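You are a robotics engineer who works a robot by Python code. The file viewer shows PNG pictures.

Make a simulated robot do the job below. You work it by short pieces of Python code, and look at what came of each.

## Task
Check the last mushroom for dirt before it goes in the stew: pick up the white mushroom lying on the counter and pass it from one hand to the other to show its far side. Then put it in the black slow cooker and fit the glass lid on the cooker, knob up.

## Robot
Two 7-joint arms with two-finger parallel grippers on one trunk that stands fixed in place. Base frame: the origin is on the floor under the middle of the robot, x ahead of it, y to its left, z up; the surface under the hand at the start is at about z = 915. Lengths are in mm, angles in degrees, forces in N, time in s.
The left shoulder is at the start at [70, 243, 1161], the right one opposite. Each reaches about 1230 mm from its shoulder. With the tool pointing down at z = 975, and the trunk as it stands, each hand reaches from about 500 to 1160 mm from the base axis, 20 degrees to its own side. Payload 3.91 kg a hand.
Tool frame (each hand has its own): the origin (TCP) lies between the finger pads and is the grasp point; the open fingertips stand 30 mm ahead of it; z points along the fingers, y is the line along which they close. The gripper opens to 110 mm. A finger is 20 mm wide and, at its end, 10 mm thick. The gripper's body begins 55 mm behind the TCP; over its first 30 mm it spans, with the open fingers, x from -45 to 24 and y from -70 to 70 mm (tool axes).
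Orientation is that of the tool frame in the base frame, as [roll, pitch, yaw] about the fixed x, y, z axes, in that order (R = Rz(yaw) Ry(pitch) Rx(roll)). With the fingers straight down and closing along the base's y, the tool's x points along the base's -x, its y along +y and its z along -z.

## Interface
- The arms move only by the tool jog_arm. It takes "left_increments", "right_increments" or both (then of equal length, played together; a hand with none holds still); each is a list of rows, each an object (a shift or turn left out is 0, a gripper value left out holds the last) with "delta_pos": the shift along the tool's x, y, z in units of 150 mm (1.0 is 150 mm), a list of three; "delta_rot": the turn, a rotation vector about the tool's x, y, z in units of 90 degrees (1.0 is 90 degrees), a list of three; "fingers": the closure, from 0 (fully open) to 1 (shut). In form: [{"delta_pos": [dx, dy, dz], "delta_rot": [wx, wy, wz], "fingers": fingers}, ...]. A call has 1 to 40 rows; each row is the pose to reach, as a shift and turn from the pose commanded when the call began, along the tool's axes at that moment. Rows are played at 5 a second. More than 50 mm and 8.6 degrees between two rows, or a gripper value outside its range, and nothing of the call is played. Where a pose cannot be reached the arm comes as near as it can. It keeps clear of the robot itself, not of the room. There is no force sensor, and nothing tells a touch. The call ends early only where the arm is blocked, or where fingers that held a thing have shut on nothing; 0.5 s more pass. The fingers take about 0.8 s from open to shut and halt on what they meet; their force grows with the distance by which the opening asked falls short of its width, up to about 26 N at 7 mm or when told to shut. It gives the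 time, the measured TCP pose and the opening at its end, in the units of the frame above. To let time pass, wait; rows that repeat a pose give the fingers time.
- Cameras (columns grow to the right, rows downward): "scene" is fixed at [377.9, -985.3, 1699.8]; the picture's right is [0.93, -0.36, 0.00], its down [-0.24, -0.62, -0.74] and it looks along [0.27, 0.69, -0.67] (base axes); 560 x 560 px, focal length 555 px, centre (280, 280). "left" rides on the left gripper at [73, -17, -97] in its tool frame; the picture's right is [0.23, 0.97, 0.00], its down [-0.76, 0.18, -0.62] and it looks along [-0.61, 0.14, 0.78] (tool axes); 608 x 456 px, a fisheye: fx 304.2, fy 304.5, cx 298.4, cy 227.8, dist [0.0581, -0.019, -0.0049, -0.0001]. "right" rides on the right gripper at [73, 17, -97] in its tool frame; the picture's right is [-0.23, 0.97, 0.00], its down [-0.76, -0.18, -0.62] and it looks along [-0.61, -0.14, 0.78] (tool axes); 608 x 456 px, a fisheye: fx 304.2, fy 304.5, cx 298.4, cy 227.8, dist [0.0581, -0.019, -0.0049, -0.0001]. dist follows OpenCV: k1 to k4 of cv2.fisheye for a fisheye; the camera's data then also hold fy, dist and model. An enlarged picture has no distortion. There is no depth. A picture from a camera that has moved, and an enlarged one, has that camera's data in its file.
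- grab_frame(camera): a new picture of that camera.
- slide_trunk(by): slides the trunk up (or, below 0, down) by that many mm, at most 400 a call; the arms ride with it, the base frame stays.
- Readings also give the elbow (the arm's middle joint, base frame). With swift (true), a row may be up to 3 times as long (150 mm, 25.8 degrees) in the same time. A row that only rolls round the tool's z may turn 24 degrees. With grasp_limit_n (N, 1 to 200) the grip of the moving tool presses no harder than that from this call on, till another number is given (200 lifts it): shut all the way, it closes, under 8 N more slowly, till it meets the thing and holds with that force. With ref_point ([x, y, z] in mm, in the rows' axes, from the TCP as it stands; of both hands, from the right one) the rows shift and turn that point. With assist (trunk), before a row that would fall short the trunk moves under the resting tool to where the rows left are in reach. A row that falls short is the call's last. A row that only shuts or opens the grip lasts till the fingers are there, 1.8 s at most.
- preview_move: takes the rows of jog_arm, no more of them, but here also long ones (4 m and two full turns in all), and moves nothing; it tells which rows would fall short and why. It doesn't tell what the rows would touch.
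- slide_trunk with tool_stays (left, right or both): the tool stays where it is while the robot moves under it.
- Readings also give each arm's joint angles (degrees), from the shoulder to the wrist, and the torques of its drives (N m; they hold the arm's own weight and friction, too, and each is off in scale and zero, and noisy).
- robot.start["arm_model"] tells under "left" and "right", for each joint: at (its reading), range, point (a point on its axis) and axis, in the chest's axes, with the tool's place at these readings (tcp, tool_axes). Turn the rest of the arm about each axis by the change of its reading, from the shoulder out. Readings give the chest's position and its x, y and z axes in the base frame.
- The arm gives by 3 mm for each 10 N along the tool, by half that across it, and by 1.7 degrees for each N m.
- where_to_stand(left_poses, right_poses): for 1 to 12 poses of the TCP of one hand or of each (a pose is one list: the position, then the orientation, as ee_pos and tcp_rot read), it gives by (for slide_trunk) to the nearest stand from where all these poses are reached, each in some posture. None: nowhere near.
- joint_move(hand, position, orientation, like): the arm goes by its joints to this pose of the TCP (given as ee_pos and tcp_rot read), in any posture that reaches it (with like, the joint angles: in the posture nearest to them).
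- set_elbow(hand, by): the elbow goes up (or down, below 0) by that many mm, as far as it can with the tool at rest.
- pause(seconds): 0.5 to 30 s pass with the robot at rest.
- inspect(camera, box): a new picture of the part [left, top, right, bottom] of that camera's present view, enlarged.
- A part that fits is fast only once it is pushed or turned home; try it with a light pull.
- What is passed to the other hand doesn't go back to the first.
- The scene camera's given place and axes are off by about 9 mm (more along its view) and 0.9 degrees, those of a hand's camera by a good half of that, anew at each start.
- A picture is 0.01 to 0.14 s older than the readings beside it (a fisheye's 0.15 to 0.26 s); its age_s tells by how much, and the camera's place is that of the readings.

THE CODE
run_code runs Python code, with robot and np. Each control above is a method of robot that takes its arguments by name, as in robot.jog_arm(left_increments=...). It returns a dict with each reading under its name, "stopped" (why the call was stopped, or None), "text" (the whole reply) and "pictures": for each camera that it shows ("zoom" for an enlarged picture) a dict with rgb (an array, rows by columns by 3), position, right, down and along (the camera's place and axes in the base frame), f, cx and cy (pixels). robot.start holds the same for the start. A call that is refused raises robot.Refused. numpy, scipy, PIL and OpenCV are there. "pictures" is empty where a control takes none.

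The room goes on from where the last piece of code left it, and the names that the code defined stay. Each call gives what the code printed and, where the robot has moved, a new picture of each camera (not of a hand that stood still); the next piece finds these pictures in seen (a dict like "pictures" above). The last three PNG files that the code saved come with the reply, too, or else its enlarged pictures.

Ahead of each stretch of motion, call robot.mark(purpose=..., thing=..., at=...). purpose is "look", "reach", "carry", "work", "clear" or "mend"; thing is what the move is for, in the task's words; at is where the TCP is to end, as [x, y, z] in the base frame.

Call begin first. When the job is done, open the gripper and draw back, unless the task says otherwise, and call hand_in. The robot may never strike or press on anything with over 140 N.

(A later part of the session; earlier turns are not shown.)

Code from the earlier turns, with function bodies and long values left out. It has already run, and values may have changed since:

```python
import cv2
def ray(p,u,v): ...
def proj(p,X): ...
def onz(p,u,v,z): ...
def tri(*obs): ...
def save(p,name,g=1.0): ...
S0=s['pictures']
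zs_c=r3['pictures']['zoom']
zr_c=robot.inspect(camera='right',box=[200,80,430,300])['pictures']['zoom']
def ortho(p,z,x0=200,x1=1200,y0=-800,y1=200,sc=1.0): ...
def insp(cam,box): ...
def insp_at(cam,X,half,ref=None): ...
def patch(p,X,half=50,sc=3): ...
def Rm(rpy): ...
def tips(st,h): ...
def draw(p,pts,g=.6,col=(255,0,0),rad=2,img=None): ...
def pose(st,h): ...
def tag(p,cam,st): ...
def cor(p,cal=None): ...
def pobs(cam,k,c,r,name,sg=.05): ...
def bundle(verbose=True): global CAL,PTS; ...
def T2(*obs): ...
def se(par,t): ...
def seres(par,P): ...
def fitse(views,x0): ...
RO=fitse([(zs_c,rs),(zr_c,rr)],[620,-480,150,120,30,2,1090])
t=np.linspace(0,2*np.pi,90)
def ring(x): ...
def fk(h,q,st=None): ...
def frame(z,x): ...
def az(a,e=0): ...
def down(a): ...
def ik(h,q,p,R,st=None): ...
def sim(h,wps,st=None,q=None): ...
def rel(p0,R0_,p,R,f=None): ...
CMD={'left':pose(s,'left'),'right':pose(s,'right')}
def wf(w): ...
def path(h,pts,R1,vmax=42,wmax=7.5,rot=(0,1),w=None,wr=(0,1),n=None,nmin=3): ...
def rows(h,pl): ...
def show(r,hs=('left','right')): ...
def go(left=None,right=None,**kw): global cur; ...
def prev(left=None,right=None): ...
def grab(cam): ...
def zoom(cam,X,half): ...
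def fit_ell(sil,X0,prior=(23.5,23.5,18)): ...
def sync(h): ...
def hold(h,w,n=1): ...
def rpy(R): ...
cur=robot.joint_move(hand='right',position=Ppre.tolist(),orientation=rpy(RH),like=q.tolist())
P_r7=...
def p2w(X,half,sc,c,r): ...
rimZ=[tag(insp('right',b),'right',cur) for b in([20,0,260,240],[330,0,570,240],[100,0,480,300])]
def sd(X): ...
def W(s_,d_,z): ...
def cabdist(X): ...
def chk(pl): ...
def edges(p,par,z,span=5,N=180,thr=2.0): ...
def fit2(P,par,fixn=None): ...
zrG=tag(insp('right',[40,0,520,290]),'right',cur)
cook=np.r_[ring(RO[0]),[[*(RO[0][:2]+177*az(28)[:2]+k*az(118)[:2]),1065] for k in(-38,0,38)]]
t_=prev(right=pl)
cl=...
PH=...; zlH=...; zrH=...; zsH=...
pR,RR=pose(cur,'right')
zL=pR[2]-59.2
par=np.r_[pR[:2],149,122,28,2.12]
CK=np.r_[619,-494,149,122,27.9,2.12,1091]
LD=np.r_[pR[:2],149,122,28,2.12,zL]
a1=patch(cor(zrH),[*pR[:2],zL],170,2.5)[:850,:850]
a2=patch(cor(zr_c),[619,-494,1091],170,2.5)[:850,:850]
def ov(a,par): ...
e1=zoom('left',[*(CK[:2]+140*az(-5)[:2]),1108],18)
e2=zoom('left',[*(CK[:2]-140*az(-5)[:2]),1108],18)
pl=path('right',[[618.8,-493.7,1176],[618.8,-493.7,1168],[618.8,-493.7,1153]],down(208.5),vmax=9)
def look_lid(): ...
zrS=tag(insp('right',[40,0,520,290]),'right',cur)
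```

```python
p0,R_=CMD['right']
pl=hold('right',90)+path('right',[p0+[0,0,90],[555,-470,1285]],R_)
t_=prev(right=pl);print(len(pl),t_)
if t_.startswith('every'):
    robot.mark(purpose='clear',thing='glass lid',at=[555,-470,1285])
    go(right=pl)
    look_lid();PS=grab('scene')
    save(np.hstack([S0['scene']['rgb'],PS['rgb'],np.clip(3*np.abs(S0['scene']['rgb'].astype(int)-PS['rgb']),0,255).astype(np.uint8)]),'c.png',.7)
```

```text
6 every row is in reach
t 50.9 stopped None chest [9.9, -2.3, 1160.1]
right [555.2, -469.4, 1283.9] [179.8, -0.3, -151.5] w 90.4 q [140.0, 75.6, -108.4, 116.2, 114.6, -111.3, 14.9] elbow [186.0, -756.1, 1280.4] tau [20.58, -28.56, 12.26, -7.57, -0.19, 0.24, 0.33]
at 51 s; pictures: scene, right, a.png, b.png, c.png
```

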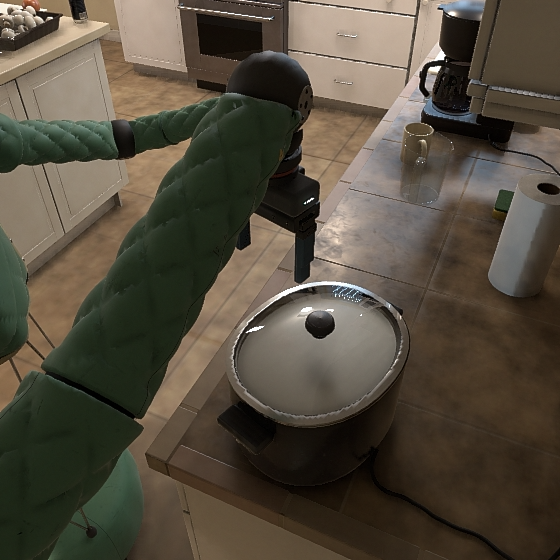

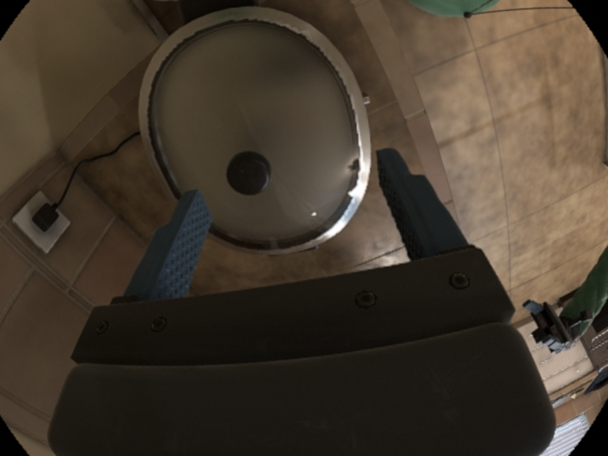

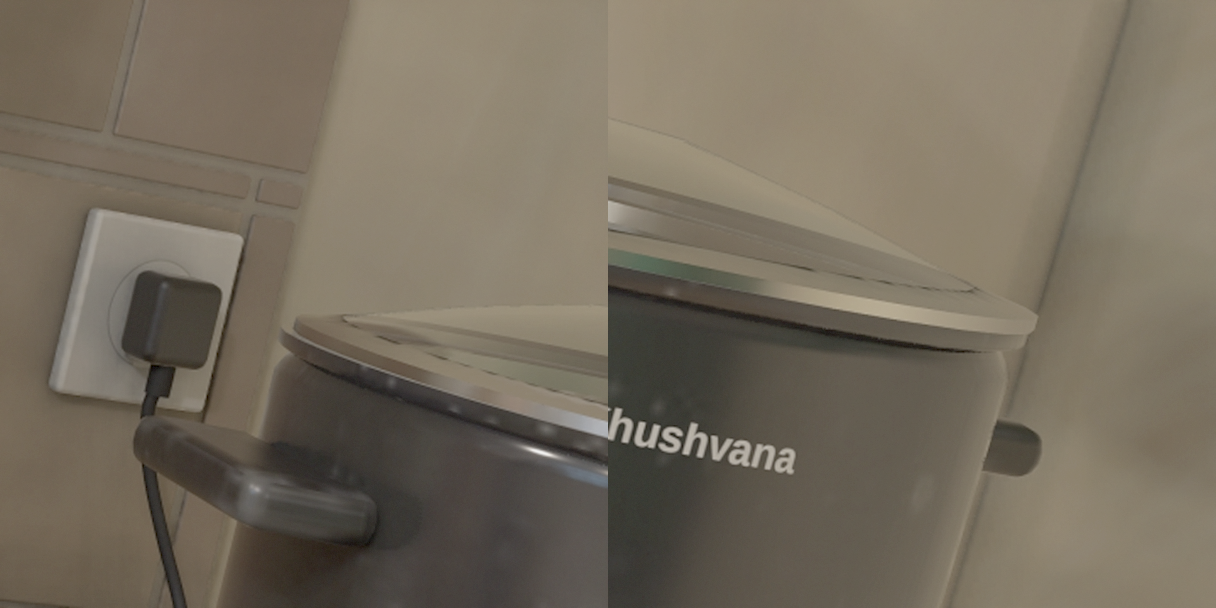

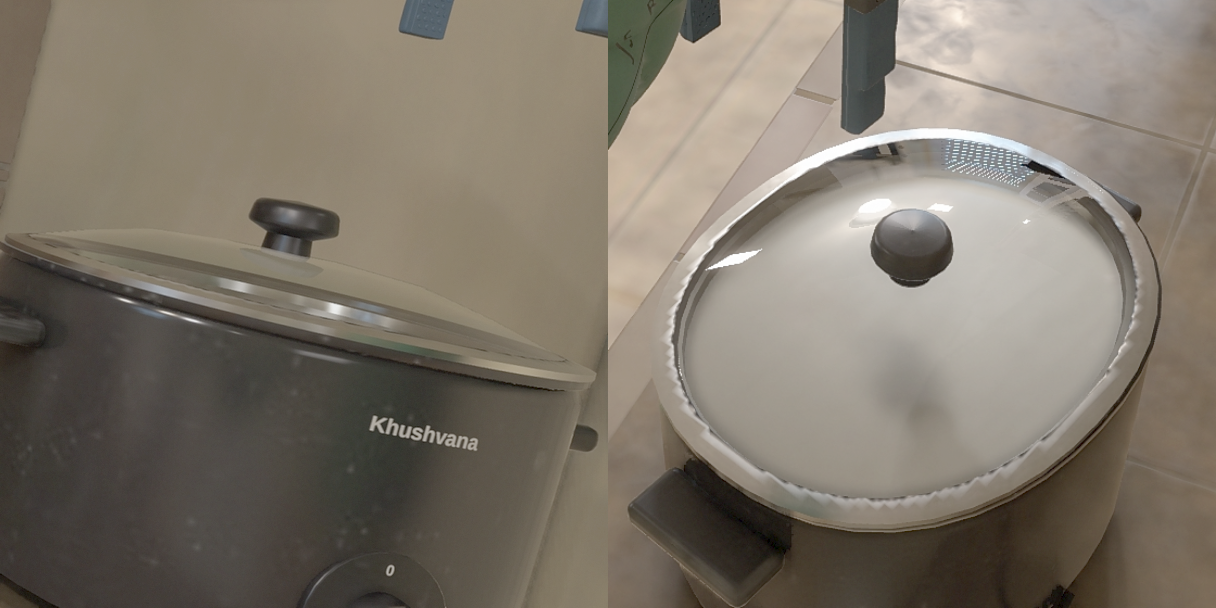

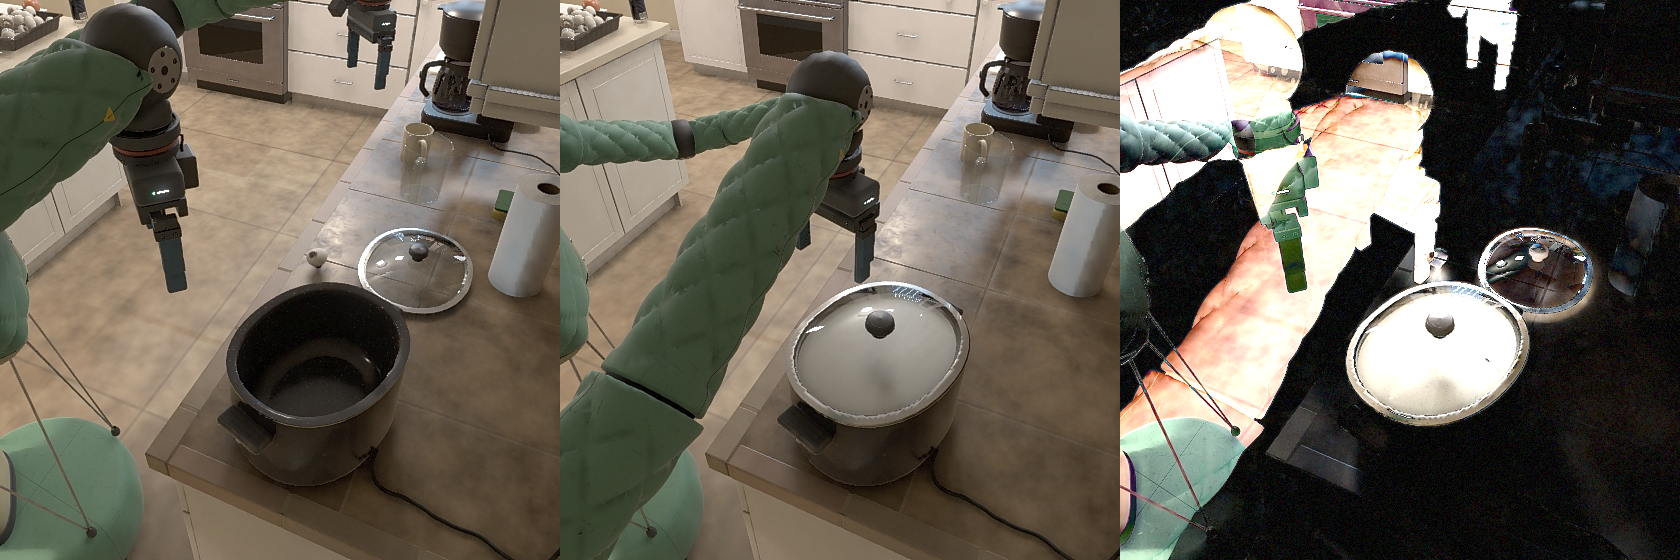

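Request:
hand_in()

```text
Handed in.
```

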